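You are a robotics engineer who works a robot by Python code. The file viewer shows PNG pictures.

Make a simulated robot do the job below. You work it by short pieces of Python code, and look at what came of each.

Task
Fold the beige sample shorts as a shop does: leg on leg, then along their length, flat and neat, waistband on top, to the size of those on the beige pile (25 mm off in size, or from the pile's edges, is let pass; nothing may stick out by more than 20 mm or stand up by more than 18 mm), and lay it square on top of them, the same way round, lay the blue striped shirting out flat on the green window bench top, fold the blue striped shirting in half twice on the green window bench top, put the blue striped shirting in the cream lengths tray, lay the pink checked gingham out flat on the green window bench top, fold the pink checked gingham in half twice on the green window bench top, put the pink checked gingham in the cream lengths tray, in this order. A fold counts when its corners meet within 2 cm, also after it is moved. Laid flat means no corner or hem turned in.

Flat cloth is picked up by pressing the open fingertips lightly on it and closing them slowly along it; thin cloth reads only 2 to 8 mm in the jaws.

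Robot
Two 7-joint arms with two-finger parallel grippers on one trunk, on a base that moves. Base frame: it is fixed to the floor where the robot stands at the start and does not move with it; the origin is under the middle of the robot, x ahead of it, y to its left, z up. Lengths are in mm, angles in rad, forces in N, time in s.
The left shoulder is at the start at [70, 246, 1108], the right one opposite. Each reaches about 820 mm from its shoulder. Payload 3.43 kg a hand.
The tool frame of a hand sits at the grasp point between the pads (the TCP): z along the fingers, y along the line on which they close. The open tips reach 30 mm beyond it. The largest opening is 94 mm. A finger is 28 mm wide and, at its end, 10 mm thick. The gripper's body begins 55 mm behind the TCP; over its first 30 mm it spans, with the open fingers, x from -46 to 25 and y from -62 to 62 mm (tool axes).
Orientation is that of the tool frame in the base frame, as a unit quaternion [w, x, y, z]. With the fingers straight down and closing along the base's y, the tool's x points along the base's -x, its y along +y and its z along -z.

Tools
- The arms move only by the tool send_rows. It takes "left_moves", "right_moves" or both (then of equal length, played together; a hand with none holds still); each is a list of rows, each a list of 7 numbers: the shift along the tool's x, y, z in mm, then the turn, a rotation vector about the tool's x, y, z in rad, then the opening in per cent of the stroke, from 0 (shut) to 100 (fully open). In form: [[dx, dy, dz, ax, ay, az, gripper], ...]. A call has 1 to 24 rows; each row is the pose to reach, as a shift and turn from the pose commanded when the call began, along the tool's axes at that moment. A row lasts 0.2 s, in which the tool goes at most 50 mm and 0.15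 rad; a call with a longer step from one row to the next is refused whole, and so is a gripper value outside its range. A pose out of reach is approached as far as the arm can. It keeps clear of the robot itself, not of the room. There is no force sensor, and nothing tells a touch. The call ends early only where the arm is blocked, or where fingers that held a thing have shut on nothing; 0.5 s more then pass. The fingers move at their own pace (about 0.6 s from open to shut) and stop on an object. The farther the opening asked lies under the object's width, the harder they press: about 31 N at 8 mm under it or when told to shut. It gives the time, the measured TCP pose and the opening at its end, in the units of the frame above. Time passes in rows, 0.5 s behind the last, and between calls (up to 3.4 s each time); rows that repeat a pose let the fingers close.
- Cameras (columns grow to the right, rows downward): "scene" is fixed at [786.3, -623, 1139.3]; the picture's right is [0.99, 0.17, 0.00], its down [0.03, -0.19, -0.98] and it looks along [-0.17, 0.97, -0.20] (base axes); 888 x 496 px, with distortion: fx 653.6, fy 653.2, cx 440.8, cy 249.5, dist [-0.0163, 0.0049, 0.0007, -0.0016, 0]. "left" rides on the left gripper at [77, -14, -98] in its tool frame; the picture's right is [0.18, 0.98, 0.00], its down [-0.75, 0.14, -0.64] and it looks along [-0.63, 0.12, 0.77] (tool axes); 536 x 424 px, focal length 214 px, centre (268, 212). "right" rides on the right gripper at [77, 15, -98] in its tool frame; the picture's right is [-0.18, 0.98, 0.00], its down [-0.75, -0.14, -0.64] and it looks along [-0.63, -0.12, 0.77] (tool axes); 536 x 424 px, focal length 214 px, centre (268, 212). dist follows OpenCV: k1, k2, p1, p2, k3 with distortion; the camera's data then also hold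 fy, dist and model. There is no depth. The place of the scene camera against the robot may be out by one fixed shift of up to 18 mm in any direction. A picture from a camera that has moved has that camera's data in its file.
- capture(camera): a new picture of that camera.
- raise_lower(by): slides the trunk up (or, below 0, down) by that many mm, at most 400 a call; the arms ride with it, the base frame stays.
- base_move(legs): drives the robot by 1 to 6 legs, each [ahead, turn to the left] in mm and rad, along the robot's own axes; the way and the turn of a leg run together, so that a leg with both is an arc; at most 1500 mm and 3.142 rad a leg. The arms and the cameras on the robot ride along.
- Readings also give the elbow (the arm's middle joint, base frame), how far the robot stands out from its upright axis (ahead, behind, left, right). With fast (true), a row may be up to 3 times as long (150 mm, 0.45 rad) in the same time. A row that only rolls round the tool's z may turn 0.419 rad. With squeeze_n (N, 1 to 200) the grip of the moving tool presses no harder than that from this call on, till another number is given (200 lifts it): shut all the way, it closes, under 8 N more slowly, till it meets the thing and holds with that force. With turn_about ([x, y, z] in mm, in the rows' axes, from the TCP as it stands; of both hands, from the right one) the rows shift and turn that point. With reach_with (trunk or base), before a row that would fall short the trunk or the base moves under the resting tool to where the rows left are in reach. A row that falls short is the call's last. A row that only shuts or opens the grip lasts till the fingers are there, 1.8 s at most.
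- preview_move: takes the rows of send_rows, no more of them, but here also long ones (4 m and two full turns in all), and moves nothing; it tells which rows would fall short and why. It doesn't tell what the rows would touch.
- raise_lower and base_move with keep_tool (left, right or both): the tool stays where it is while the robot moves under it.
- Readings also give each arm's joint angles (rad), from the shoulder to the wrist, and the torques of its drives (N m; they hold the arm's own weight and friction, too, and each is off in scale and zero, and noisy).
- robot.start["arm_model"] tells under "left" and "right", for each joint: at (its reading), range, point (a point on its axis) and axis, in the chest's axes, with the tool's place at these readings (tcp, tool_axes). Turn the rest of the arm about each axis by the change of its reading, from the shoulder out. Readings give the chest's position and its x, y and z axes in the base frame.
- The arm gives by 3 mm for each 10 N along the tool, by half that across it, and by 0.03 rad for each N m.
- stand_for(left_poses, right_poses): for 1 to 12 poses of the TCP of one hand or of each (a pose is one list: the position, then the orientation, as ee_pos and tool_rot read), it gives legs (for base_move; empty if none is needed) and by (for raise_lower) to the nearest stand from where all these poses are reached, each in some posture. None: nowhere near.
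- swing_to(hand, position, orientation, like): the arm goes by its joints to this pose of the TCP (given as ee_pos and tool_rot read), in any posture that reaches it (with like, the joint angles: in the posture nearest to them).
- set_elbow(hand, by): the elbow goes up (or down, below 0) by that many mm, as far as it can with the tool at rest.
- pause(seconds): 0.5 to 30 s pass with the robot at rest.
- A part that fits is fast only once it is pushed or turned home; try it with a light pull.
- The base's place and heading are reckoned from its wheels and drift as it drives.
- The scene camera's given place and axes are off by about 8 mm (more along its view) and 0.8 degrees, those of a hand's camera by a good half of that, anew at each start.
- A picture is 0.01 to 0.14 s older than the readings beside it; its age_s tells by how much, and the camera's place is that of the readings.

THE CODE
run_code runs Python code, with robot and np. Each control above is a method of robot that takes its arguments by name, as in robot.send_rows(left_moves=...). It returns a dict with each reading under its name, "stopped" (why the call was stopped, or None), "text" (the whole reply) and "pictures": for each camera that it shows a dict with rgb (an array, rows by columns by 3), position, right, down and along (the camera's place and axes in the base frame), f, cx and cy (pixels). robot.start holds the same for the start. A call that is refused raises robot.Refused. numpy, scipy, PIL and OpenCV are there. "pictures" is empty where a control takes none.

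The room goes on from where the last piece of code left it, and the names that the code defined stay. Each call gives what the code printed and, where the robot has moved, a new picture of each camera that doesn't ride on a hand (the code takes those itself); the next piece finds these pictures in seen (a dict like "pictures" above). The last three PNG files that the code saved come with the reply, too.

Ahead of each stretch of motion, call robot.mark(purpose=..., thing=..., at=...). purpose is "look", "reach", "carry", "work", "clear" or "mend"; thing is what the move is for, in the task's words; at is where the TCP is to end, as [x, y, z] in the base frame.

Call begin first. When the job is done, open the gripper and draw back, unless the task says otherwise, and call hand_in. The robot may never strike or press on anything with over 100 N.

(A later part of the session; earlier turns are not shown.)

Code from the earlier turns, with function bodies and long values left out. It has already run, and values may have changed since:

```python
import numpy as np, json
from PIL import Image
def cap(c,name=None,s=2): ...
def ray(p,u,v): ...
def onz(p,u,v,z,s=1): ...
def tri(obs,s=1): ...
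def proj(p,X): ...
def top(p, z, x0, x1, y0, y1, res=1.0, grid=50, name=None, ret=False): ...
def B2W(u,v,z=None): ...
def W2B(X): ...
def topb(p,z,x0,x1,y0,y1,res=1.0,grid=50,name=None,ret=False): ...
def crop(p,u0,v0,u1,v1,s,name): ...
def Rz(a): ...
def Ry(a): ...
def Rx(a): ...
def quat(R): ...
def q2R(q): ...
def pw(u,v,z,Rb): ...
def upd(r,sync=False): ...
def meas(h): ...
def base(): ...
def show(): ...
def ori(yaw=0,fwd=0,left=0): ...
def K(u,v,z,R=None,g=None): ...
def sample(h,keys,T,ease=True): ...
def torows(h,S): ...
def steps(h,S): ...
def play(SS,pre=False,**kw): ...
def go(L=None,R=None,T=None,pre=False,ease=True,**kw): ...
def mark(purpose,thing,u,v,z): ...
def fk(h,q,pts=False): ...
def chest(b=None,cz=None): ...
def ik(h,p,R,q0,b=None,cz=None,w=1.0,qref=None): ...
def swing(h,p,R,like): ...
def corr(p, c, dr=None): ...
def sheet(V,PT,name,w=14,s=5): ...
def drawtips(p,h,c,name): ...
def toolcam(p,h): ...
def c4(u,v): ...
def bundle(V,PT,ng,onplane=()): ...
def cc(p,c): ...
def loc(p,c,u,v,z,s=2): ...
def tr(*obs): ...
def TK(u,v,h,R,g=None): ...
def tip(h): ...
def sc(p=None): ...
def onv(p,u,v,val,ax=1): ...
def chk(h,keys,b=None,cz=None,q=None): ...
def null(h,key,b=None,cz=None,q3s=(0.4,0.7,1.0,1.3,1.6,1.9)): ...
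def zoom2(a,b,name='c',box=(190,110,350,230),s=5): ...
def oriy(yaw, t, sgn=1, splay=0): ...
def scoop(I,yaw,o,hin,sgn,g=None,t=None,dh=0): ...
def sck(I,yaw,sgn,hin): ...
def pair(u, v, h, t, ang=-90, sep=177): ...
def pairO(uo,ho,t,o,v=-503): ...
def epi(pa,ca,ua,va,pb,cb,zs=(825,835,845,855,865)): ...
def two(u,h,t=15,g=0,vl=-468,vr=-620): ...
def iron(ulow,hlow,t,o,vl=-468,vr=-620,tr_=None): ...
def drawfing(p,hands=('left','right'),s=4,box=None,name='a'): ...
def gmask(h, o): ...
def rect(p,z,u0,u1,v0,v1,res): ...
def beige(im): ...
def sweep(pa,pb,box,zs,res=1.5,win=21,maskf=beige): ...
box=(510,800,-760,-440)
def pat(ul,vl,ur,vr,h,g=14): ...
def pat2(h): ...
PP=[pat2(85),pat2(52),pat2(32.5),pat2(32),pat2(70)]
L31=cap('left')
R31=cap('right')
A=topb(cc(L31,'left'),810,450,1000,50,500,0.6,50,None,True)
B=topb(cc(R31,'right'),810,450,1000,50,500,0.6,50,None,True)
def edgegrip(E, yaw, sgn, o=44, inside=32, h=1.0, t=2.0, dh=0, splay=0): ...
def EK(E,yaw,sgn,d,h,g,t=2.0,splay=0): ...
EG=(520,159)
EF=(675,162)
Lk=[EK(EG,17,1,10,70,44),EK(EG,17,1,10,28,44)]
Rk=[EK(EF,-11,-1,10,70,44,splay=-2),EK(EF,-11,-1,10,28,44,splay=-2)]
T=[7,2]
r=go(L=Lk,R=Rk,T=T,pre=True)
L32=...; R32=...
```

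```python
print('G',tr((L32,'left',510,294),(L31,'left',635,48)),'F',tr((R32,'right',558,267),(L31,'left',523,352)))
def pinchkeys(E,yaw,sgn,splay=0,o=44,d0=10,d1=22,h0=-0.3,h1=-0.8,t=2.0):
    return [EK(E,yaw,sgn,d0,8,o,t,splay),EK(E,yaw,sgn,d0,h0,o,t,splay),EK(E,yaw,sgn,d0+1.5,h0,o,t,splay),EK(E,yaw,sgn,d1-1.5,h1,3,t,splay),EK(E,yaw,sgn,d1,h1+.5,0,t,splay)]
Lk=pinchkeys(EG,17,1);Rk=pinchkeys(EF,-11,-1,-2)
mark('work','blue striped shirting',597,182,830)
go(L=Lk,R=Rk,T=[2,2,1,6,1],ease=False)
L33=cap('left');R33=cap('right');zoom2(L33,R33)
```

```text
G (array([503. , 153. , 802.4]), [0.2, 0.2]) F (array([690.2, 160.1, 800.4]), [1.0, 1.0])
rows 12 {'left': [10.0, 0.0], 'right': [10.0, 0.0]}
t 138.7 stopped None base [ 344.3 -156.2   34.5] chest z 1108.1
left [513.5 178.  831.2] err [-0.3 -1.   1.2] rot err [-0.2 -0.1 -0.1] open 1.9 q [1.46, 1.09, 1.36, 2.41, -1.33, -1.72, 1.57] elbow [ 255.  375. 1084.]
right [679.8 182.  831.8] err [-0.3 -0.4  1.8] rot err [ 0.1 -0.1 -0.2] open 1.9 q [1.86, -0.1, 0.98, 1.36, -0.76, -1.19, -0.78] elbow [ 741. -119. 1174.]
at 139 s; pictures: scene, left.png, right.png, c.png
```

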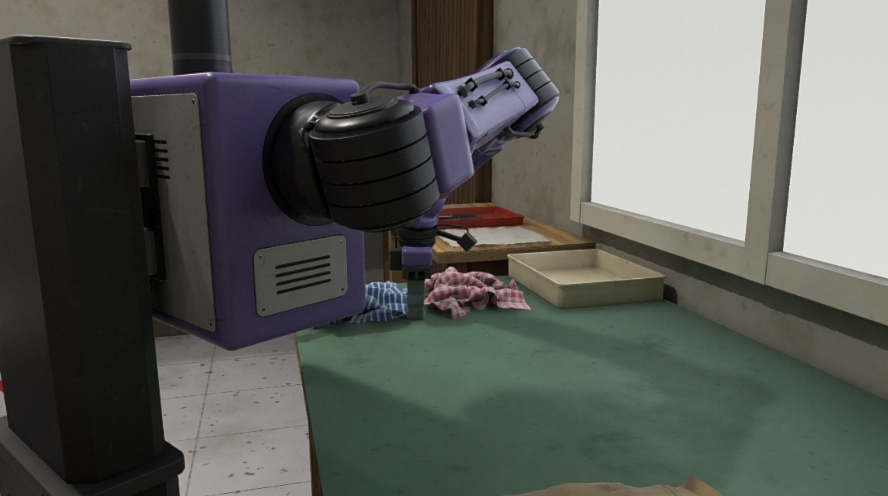

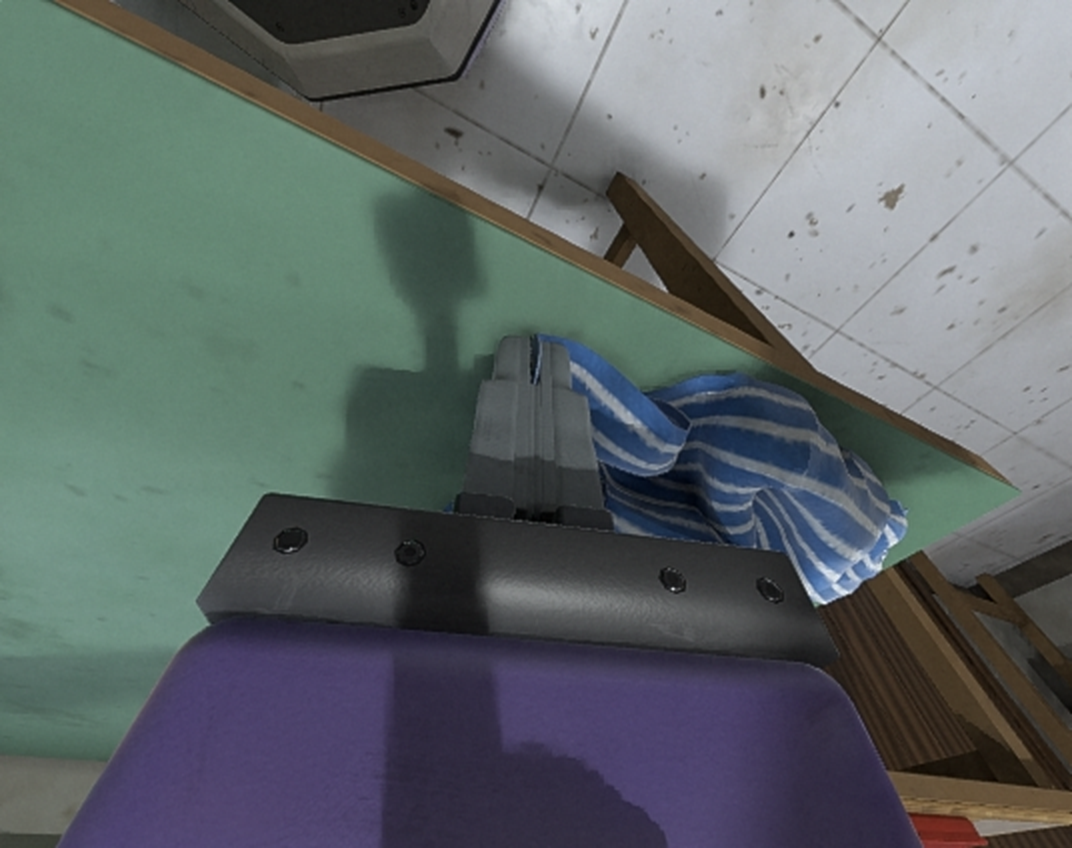

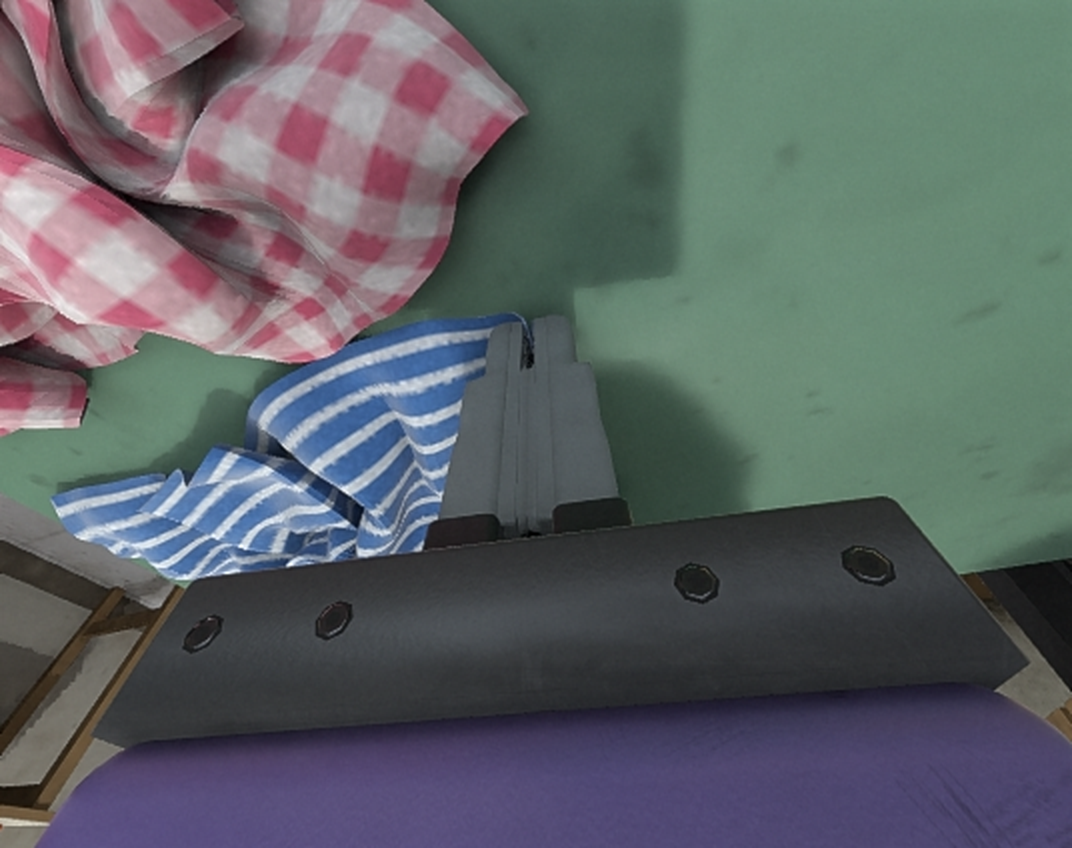

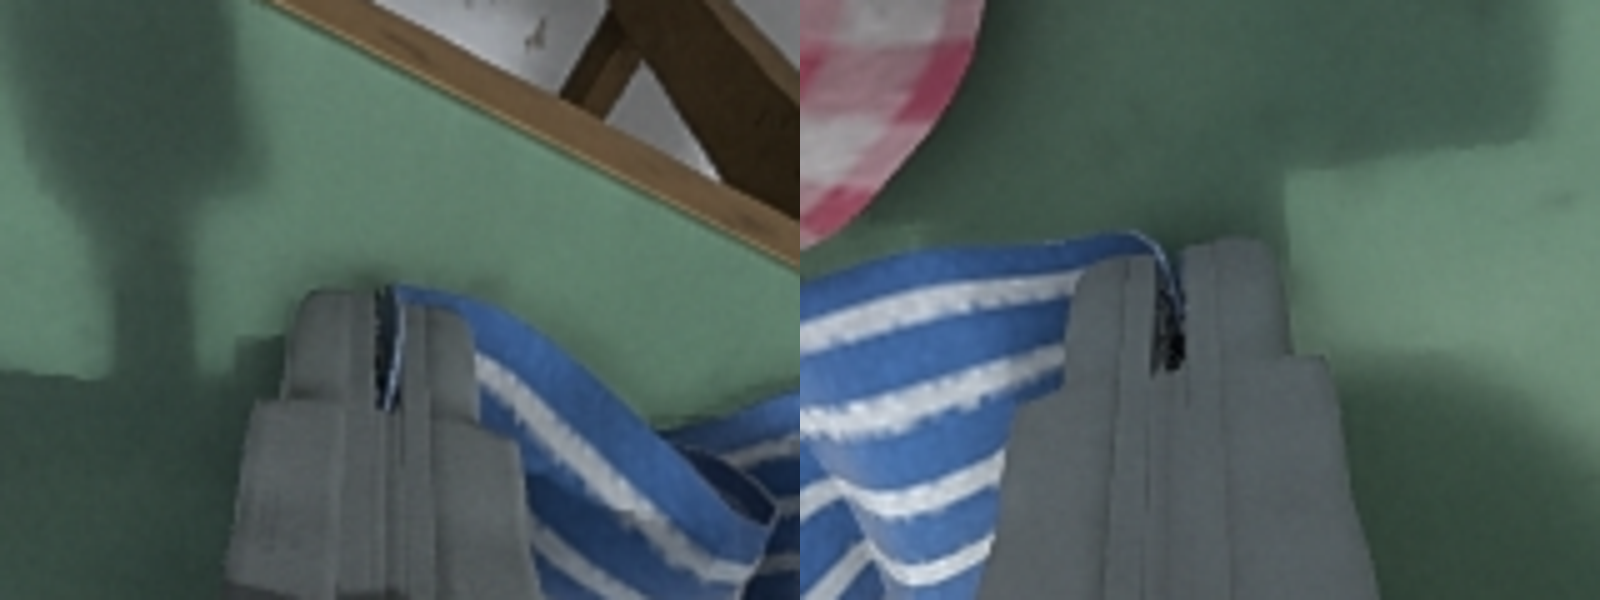

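```python
def both(cu,cv,h,ang,sep,t=0,hr=None):
    # centre of the two tips; ang: direction from left tip to right tip
    a=np.radians(ang);d=np.array([np.cos(a),np.sin(a)])*sep/2
    return TK(cu-d[0],cv-d[1],h,oriy(ang,t,1)),TK(cu+d[0],cv+d[1],h if hr is None else hr,oriy(ang,t,-1))
Lk=[TK(516,180,45,oriy(12,4,1)),both(620,175,170,-8,176,12)[0],both(640,150,300,-20,190,20)[0]]
Rk=[TK(682,178,45,oriy(-10,4,-1)),both(620,175,170,-8,176,12)[1],both(640,150,300,-20,190,20)[1]]
T=[2,4,4]
r=go(L=Lk,R=Rk,T=T,pre=True)
if 'short' not in r['text']:
    mark('carry','blue striped shirting',640,-150,840)
    go(L=Lk,R=Rk,T=T)
    r=robot.base_move(legs=[[0,float(np.radians(-34))]]);upd(r,True);show()
    L34=cap('left');R34=cap('right');print(tip('left'),tip('right'))
```

```text
rows 10 {'left': [38.638, 0.106], 'right': [41.444, 0.076]}
every row is in reach
rows 10 {'left': [38.638, 0.106], 'right': [41.444, 0.076]}
t 141.3 stopped None base [ 344.3 -156.2   34.5] chest z 1109.3
left [ 547.4  173.5 1128.5] err [0.2 0.6 0. ] rot err [-0.1 -0.2  0.2] open 1.9 q [2.22, 0.85, 1.63, 2.24, -0.3, -2.4, 1.34] elbow [ 292.  344. 1240.]
right [ 725.2  108.2 1128.5] err [-0.5  0.4  0. ] rot err [-0.   0.1  0.1] open 1.9 q [2.48, 0.38, 1.16, 1.74, -0.55, -1.37, -0.62] elbow [ 738. -287. 1321.]
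t 143.9 stopped None base [ 3.465e+02 -1.563e+02 -3.000e-01] chest z 1109.3
left [ 6.9920e+02 -2.0000e-01  1.1288e+03] err [0. 0. 0.] rot err [0. 0. 0.] open 1.9 q [2.22, 0.85, 1.64, 2.24, -0.3, -2.39, 1.33] elbow [ 585.  287. 1239.]
right [ 808.5 -155.5 1129.1] err [0. 0. 0.] rot err [0. 0. 0.] open 1.9 q [2.48, 0.38, 1.15, 1.74, -0.55, -1.38, -0.62] elbow [ 594. -486. 1322.]
[707.6   5.6 300.3] [ 816.9 -149.6  300.6]
at 144 s; pictures: scene, left.png, right.png
```

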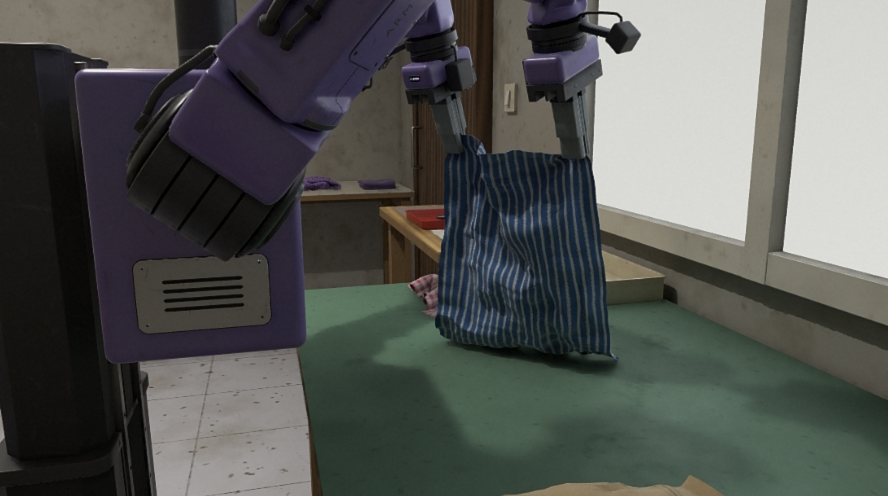

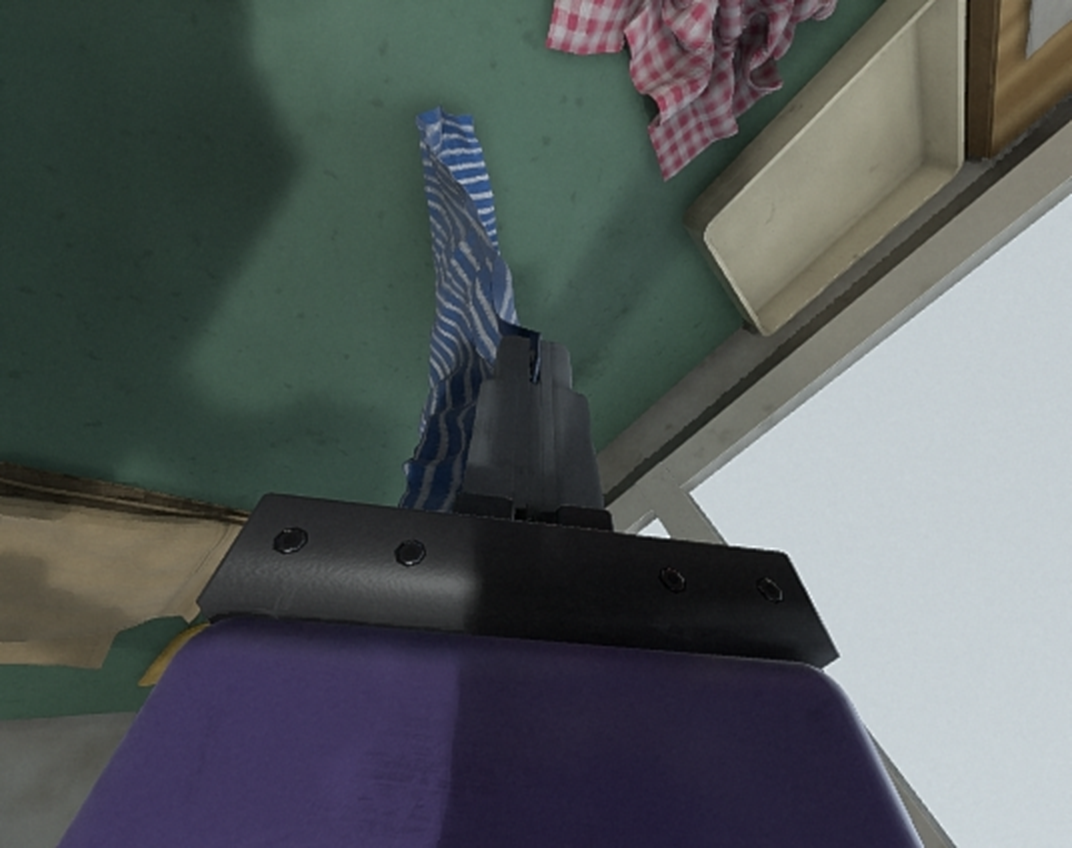

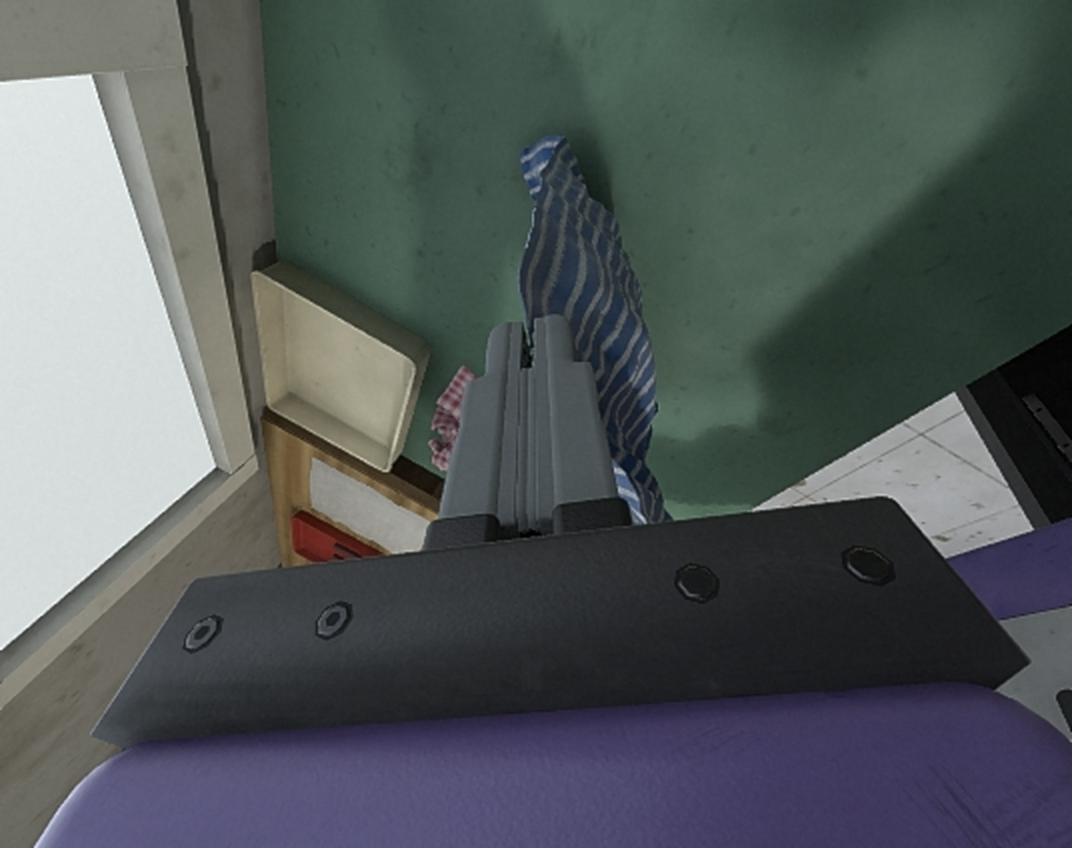

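```python
S34=seen['scene'];crop(S34,410,120,640,380,5,'a')
topb(cc(L32,'left'),803,480,620,120,260,0.2,10,'b')
print(tr((L34,'left',440,108),(R34,'right',668,520)))
print(loc(L34,'left',417,120,805),loc(L34,'left',473,118,803),loc(R34,'right',560,137,805),loc(R34,'right',522,152,805))
```

```text
(array([657.7,  43. , 970.6]), [7.7, 7.7])
[690.  33. 805.] [721.9  64.8 803. ] [ 895.  -119.8  805. ] [920.6 -94.3 805. ]
at 144 s; pictures: a.png, b.png
```

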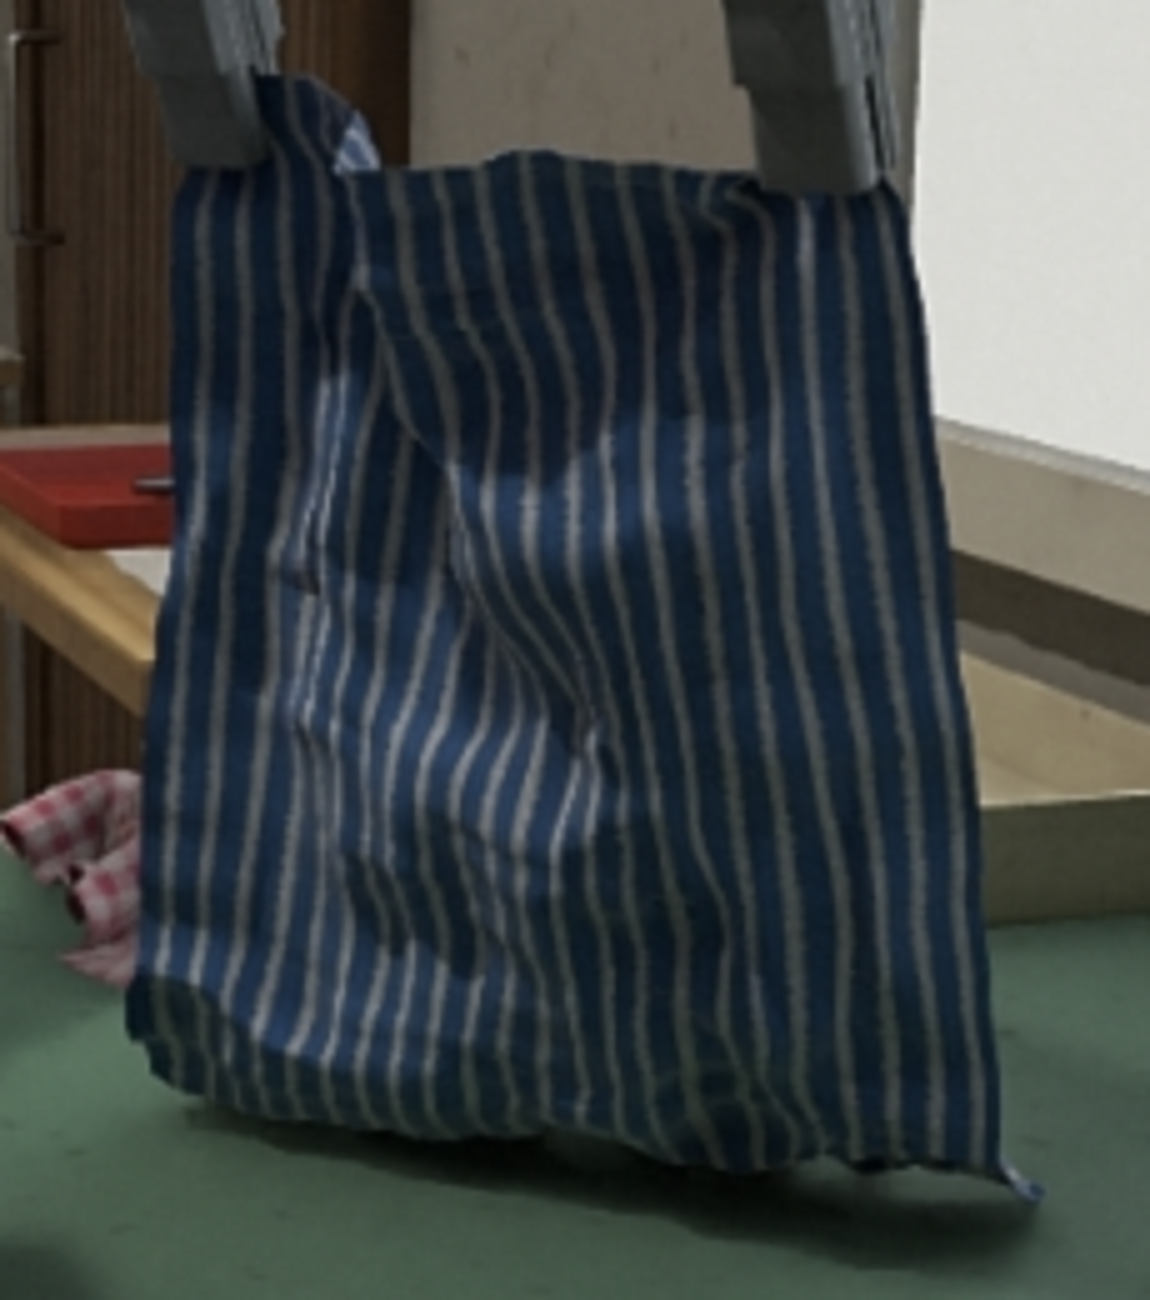

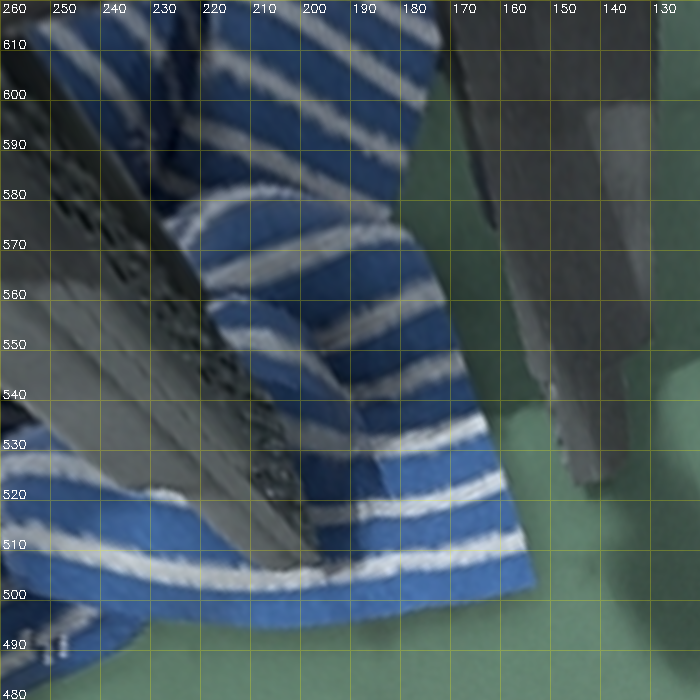

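```python
PP=[both(800,-95,375,-60,222,22),both(900,-140,395,-72,245,26)]
Lk=[p[0] for p in PP];Rk=[p[1] for p in PP];T=[4,5]
r=go(L=Lk,R=Rk,T=T,pre=True)
if 'short' not in r['text']:
    go(L=Lk,R=Rk,T=T)
    L35=cap('left');R35=cap('right');S35=cap('scene','x');crop(S35,500,40,800,380,3,'c');cap('left');cap('right');Image.open('c.png').save('d.png')
```

```text
rows 9 {'left': [29.621, 0.054], 'right': [26.547, 0.054]}
every row is in reach
rows 9 {'left': [29.621, 0.054], 'right': [26.547, 0.054]}
t 146.4 stopped None base [ 3.465e+02 -1.563e+02 -3.000e-01] chest z 1109.2
left [ 850.2  -26.9 1222.6] err [0.6 0.6 0.3] rot err [-0.2  0.3  0.1] open 1.9 q [2.11, 0.56, 1.74, 1.61, -0.58, -2.46, 0.72] elbow [ 637.  218. 1247.]
right [ 925.1 -258.8 1222.5] err [-0.2  1.7  0.2] rot err [0.  0.  0.1] open 2.2 q [2.48, 0.4, 1.07, 1.32, -0.5, -1.57, -0.66] elbow [ 595. -494. 1319.]
at 149 s; pictures: scene, left.png, right.png, d.png
```

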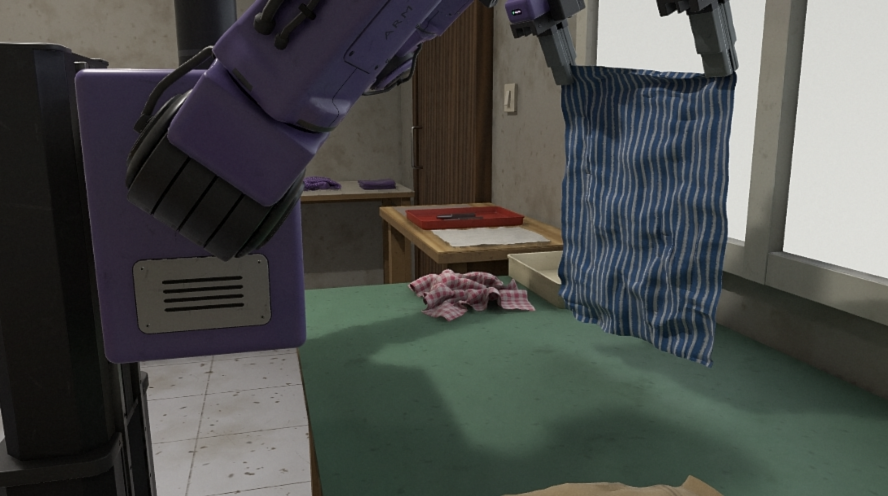

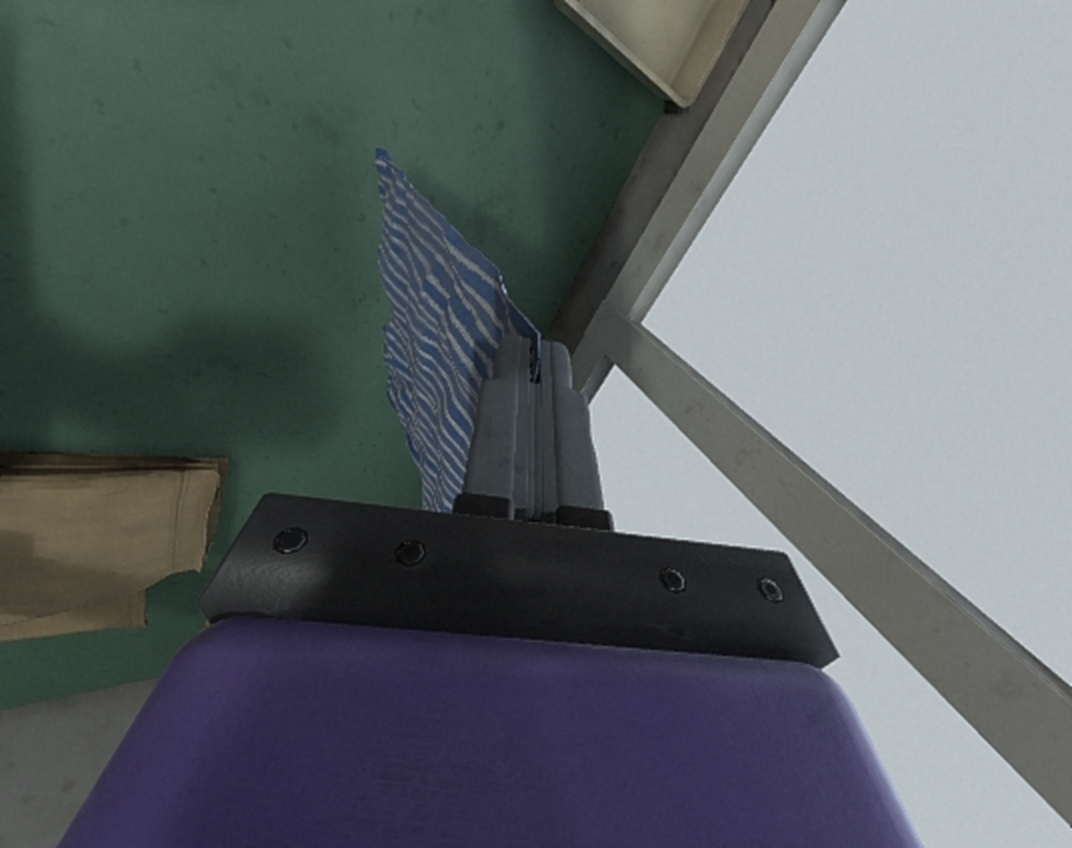

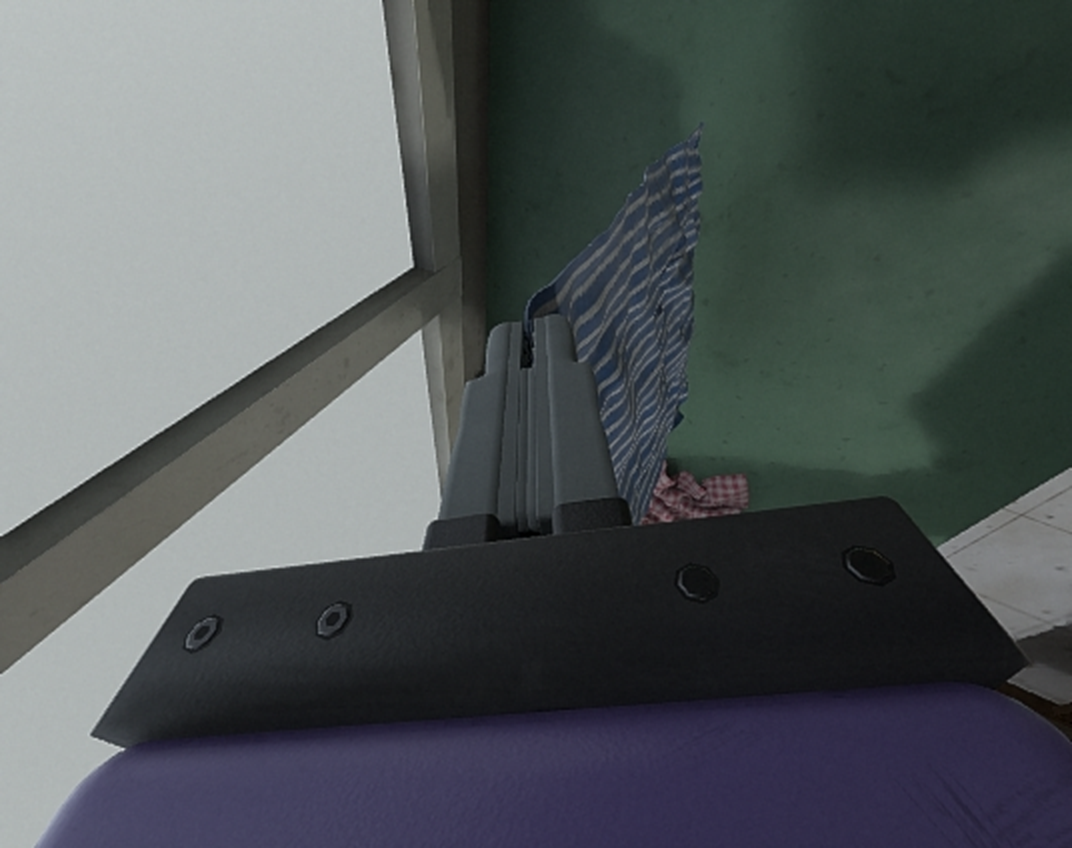

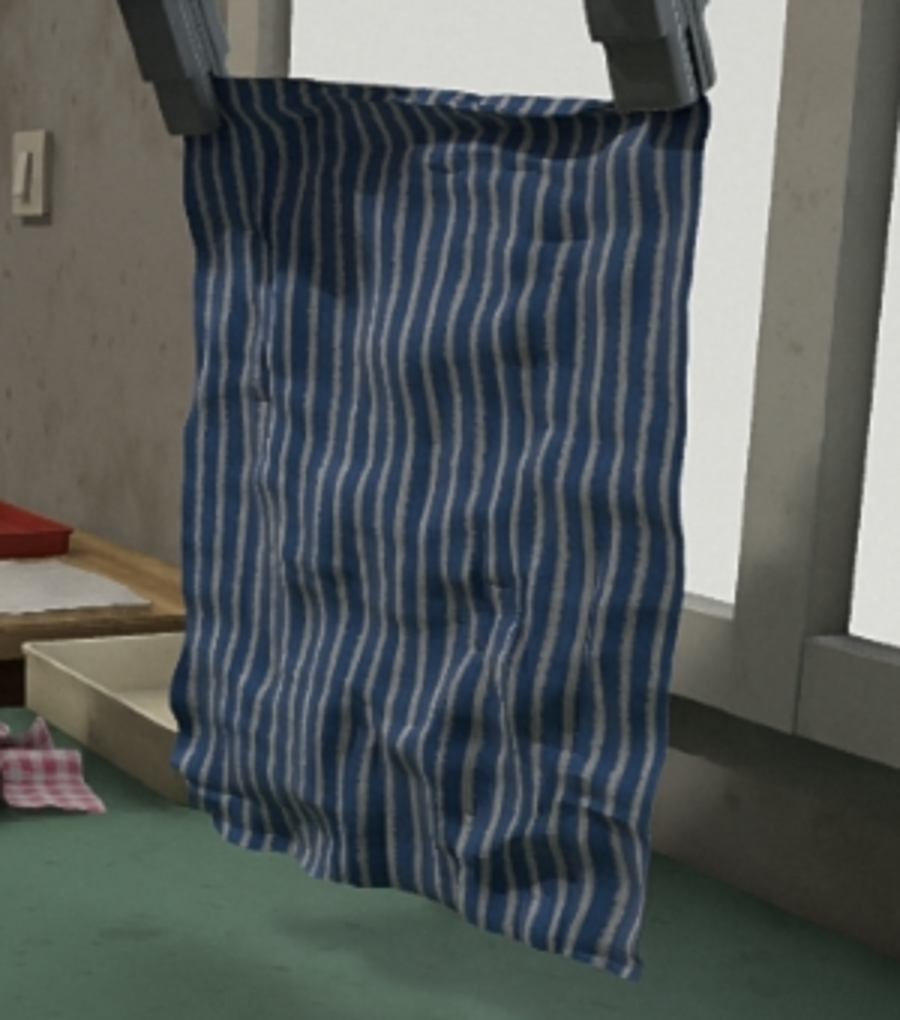

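```python
print(onv(sc(S35),712,367,-272),onv(sc(S35),562,305,-10))
cv_=-155
PP=[both(1000,-152,385,-86,243,32),both(1050,cv_,345,-90,243,35),both(1030,cv_,305,-90,243,35),both(935,cv_,232,-90,243,35),both(810,cv_,135,-90,243,30),both(705,cv_,45,-90,243,26),both(668,cv_,7,-90,243,25)]
Lk=[p[0] for p in PP];Rk=[p[1] for p in PP];T=[4,3,2,3,4,4,4]
r=go(L=Lk,R=Rk,T=T,pre=True)
if 'short' not in r['text']:
    mark('work','blue striped shirting',655,cv_,835)
    go(L=Lk,R=Rk,T=T)
    L36=cap('left');R36=cap('right')
```

```text
[ 946.  -272.   853.7] [874.2 -10.  860.5]
rows 24 {'left': [43.42, 0.076], 'right': [43.42, 0.076]}
left hand would fall short: row 19, 20, 21, 22, 23, 24 (row 19: joint 4 at its end (1 is at the shoulder); short by 12.0 mm and 0.0 rad; the last pose is in reach with the trunk moved by 100.0 mm; with reach_with the robot looks for a place from which the rows are in reach)
right hand would fall short: row 20, 21, 22, 23, 24 (row 20: joint 4 at its end (1 is at the shoulder); short by 26.0 mm and 0.017 rad; the last pose is in reach with the trunk moved by 50.0 mm; with reach_with the robot looks for a place from which the rows are in reach)
at 149 s; pictures: scene
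```

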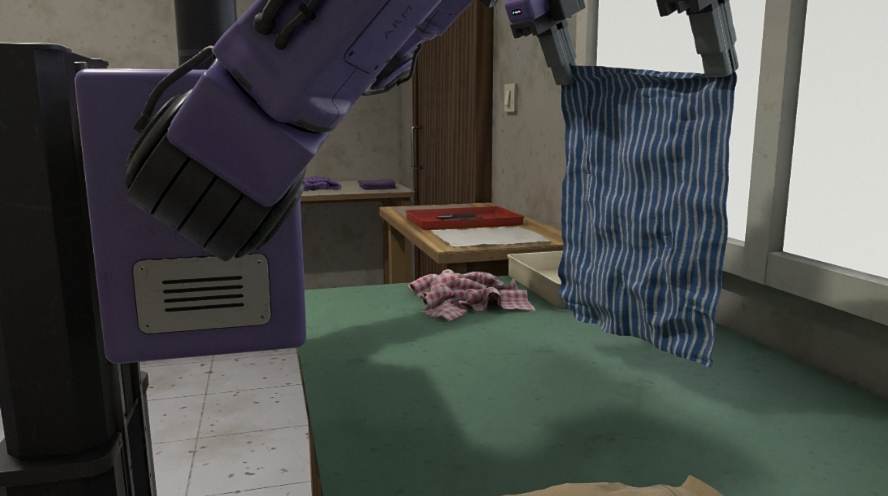

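```python
PP=[both(1000,-152,385,-86,243,32),both(1050,cv_,345,-90,243,35),both(1030,cv_,305,-90,243,35),both(935,cv_,232,-90,243,30),both(810,cv_,135,-90,243,20),both(710,cv_,45,-90,243,12),both(672,cv_,4,-90,243,9)]
Lk=[p[0] for p in PP];Rk=[p[1] for p in PP];T=[4,3,2,3,4,4,4]
r=go(L=Lk,R=Rk,T=T,pre=True)
if 'short' not in r['text']:
    mark('work','blue striped shirting',667,cv_,835)
    go(L=Lk,R=Rk,T=T)
    L36=cap('left');R36=cap('right')
```

```text
rows 24 {'left': [42.366, 0.076], 'right': [42.366, 0.076]}
every row is in reach
rows 24 {'left': [42.366, 0.076], 'right': [42.366, 0.076]}
t 154.9 stopped None base [ 3.465e+02 -1.563e+02 -3.000e-01] chest z 1108.7
left [667.5 -34.  834.2] err [ 0.2 -0.5  0.3] rot err [ 0.1  0.  -0. ] open 1.9 q [1.12, 0.92, 1.64, 2.46, -1.49, -1.95, 0.59] elbow [ 598.  300. 1023.]
right [ 667.1 -276.5  834.7] err [-0.2  0.   0.8] rot err [ 0.2 -0.   0.1] open 1.9 q [2.4, 0.27, 0.58, 2.45, -1.49, -0.7, 0.5] elbow [ 624. -465. 1300.]
at 155 s; pictures: scene, left.png, right.png
```

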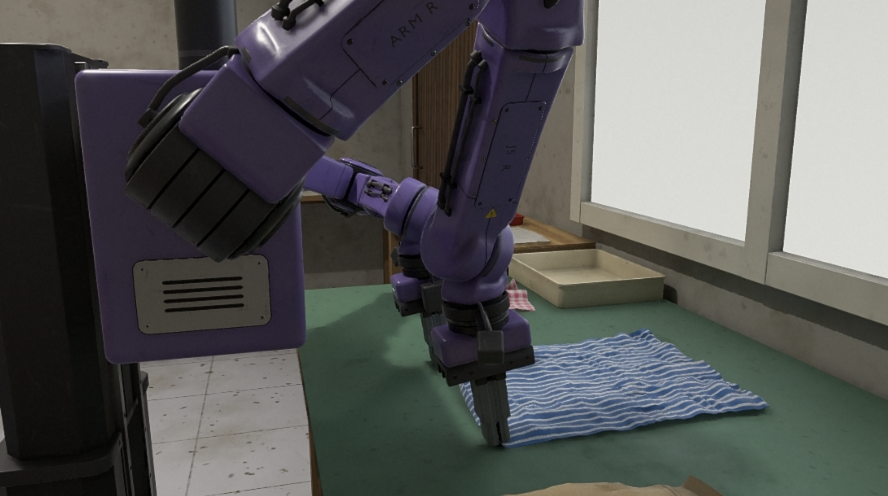

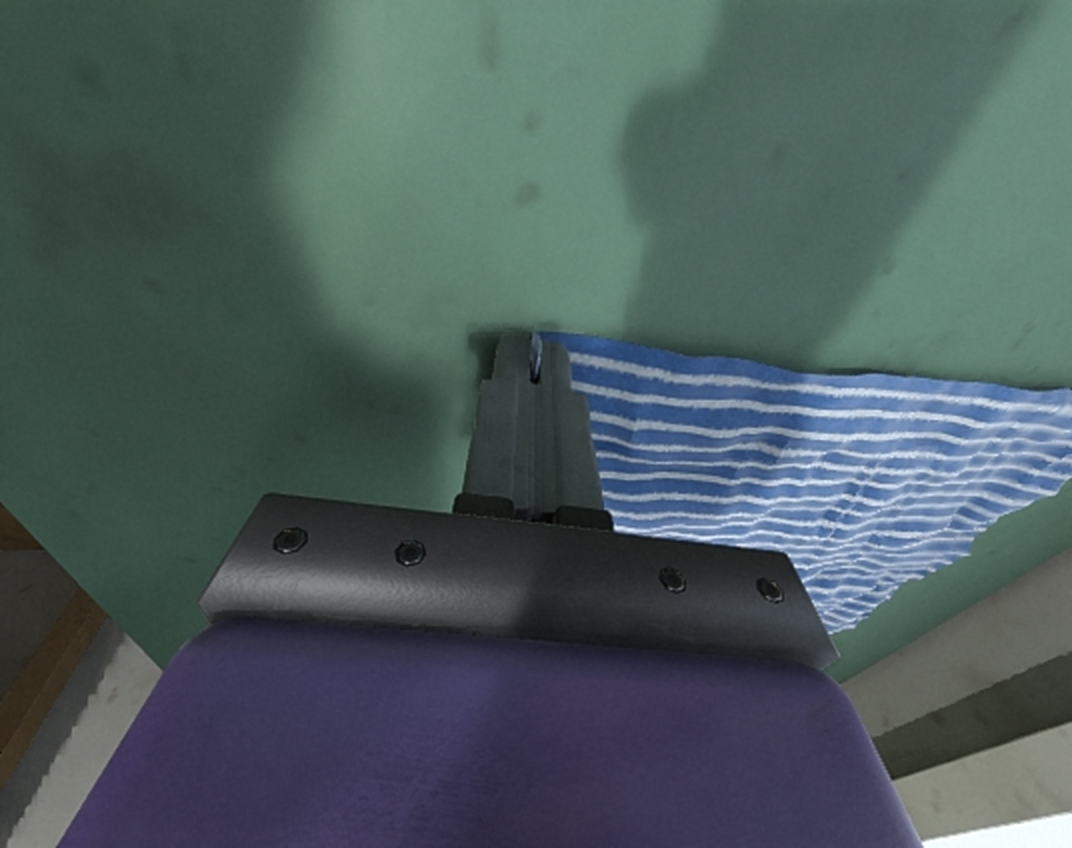

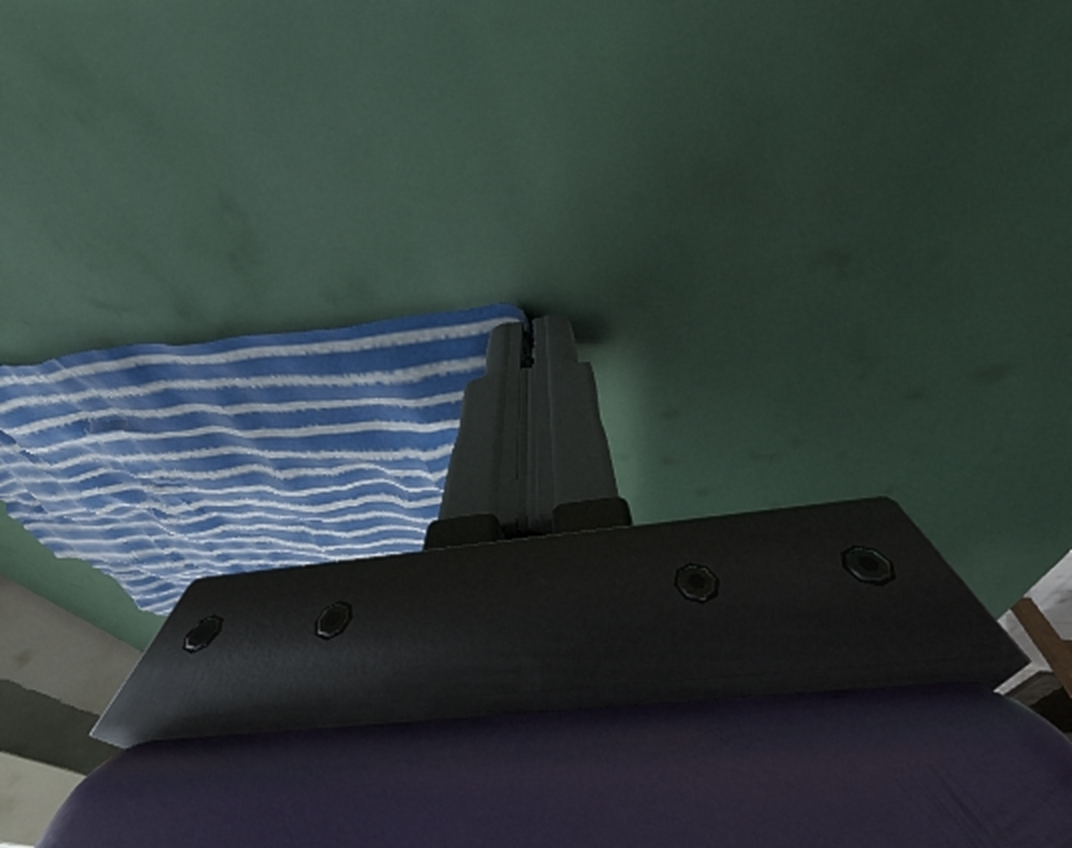

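```python
def bothg(cu,cv,h,ang,sep,t,g):
    a,b=both(cu,cv,h,ang,sep,t);return (a[0],a[1],g/94*100),(b[0],b[1],g/94*100)
PP=[bothg(662,cv_,4,-90,243,5,22),bothg(640,cv_,3.5,-90,243,0,40),bothg(642,cv_,30,-90,246,0,44),bothg(670,cv_,100,-90,262,0,44)]
Lk=[p[0] for p in PP];Rk=[p[1] for p in PP];T=[2,3,2,3]
r=go(L=Lk,R=Rk,T=T,pre=True)
if 'short' not in r['text']:
    mark('clear','blue striped shirting',670,cv_,930)
    go(L=Lk,R=Rk,T=T)
    L37=cap('left');R37=cap('right');S37=cap('scene','x');crop(S37,420,300,800,470,4,'c');cap('left');cap('right');Image.open('c.png').save('d.png')
```

```text
rows 10 {'left': [30.702, 0.038], 'right': [30.702, 0.038]}
every row is in reach
rows 10 {'left': [30.702, 0.038], 'right': [30.702, 0.038]}
t 157.6 stopped None base [ 3.465e+02 -1.563e+02 -3.000e-01] chest z 1109.4
left [669.9 -23.5 930.8] err [-0.1  0.5  0.5] rot err [-0.3 -0.   0. ] open 43.7 q [1.4, 0.94, 1.77, 2.43, -0.89, -2.07, 0.61] elbow [ 608.  306. 1083.]
right [ 669.8 -285.8  930.7] err [-0.2  0.2  0.4] rot err [-0.1 -0.1  0.2] open 44.0 q [2.58, 0.55, 0.7, 2.41, -0.76, -1.07, 0.0] elbow [ 569. -541. 1314.]
at 158 s; pictures: scene, left.png, right.png, d.png
```

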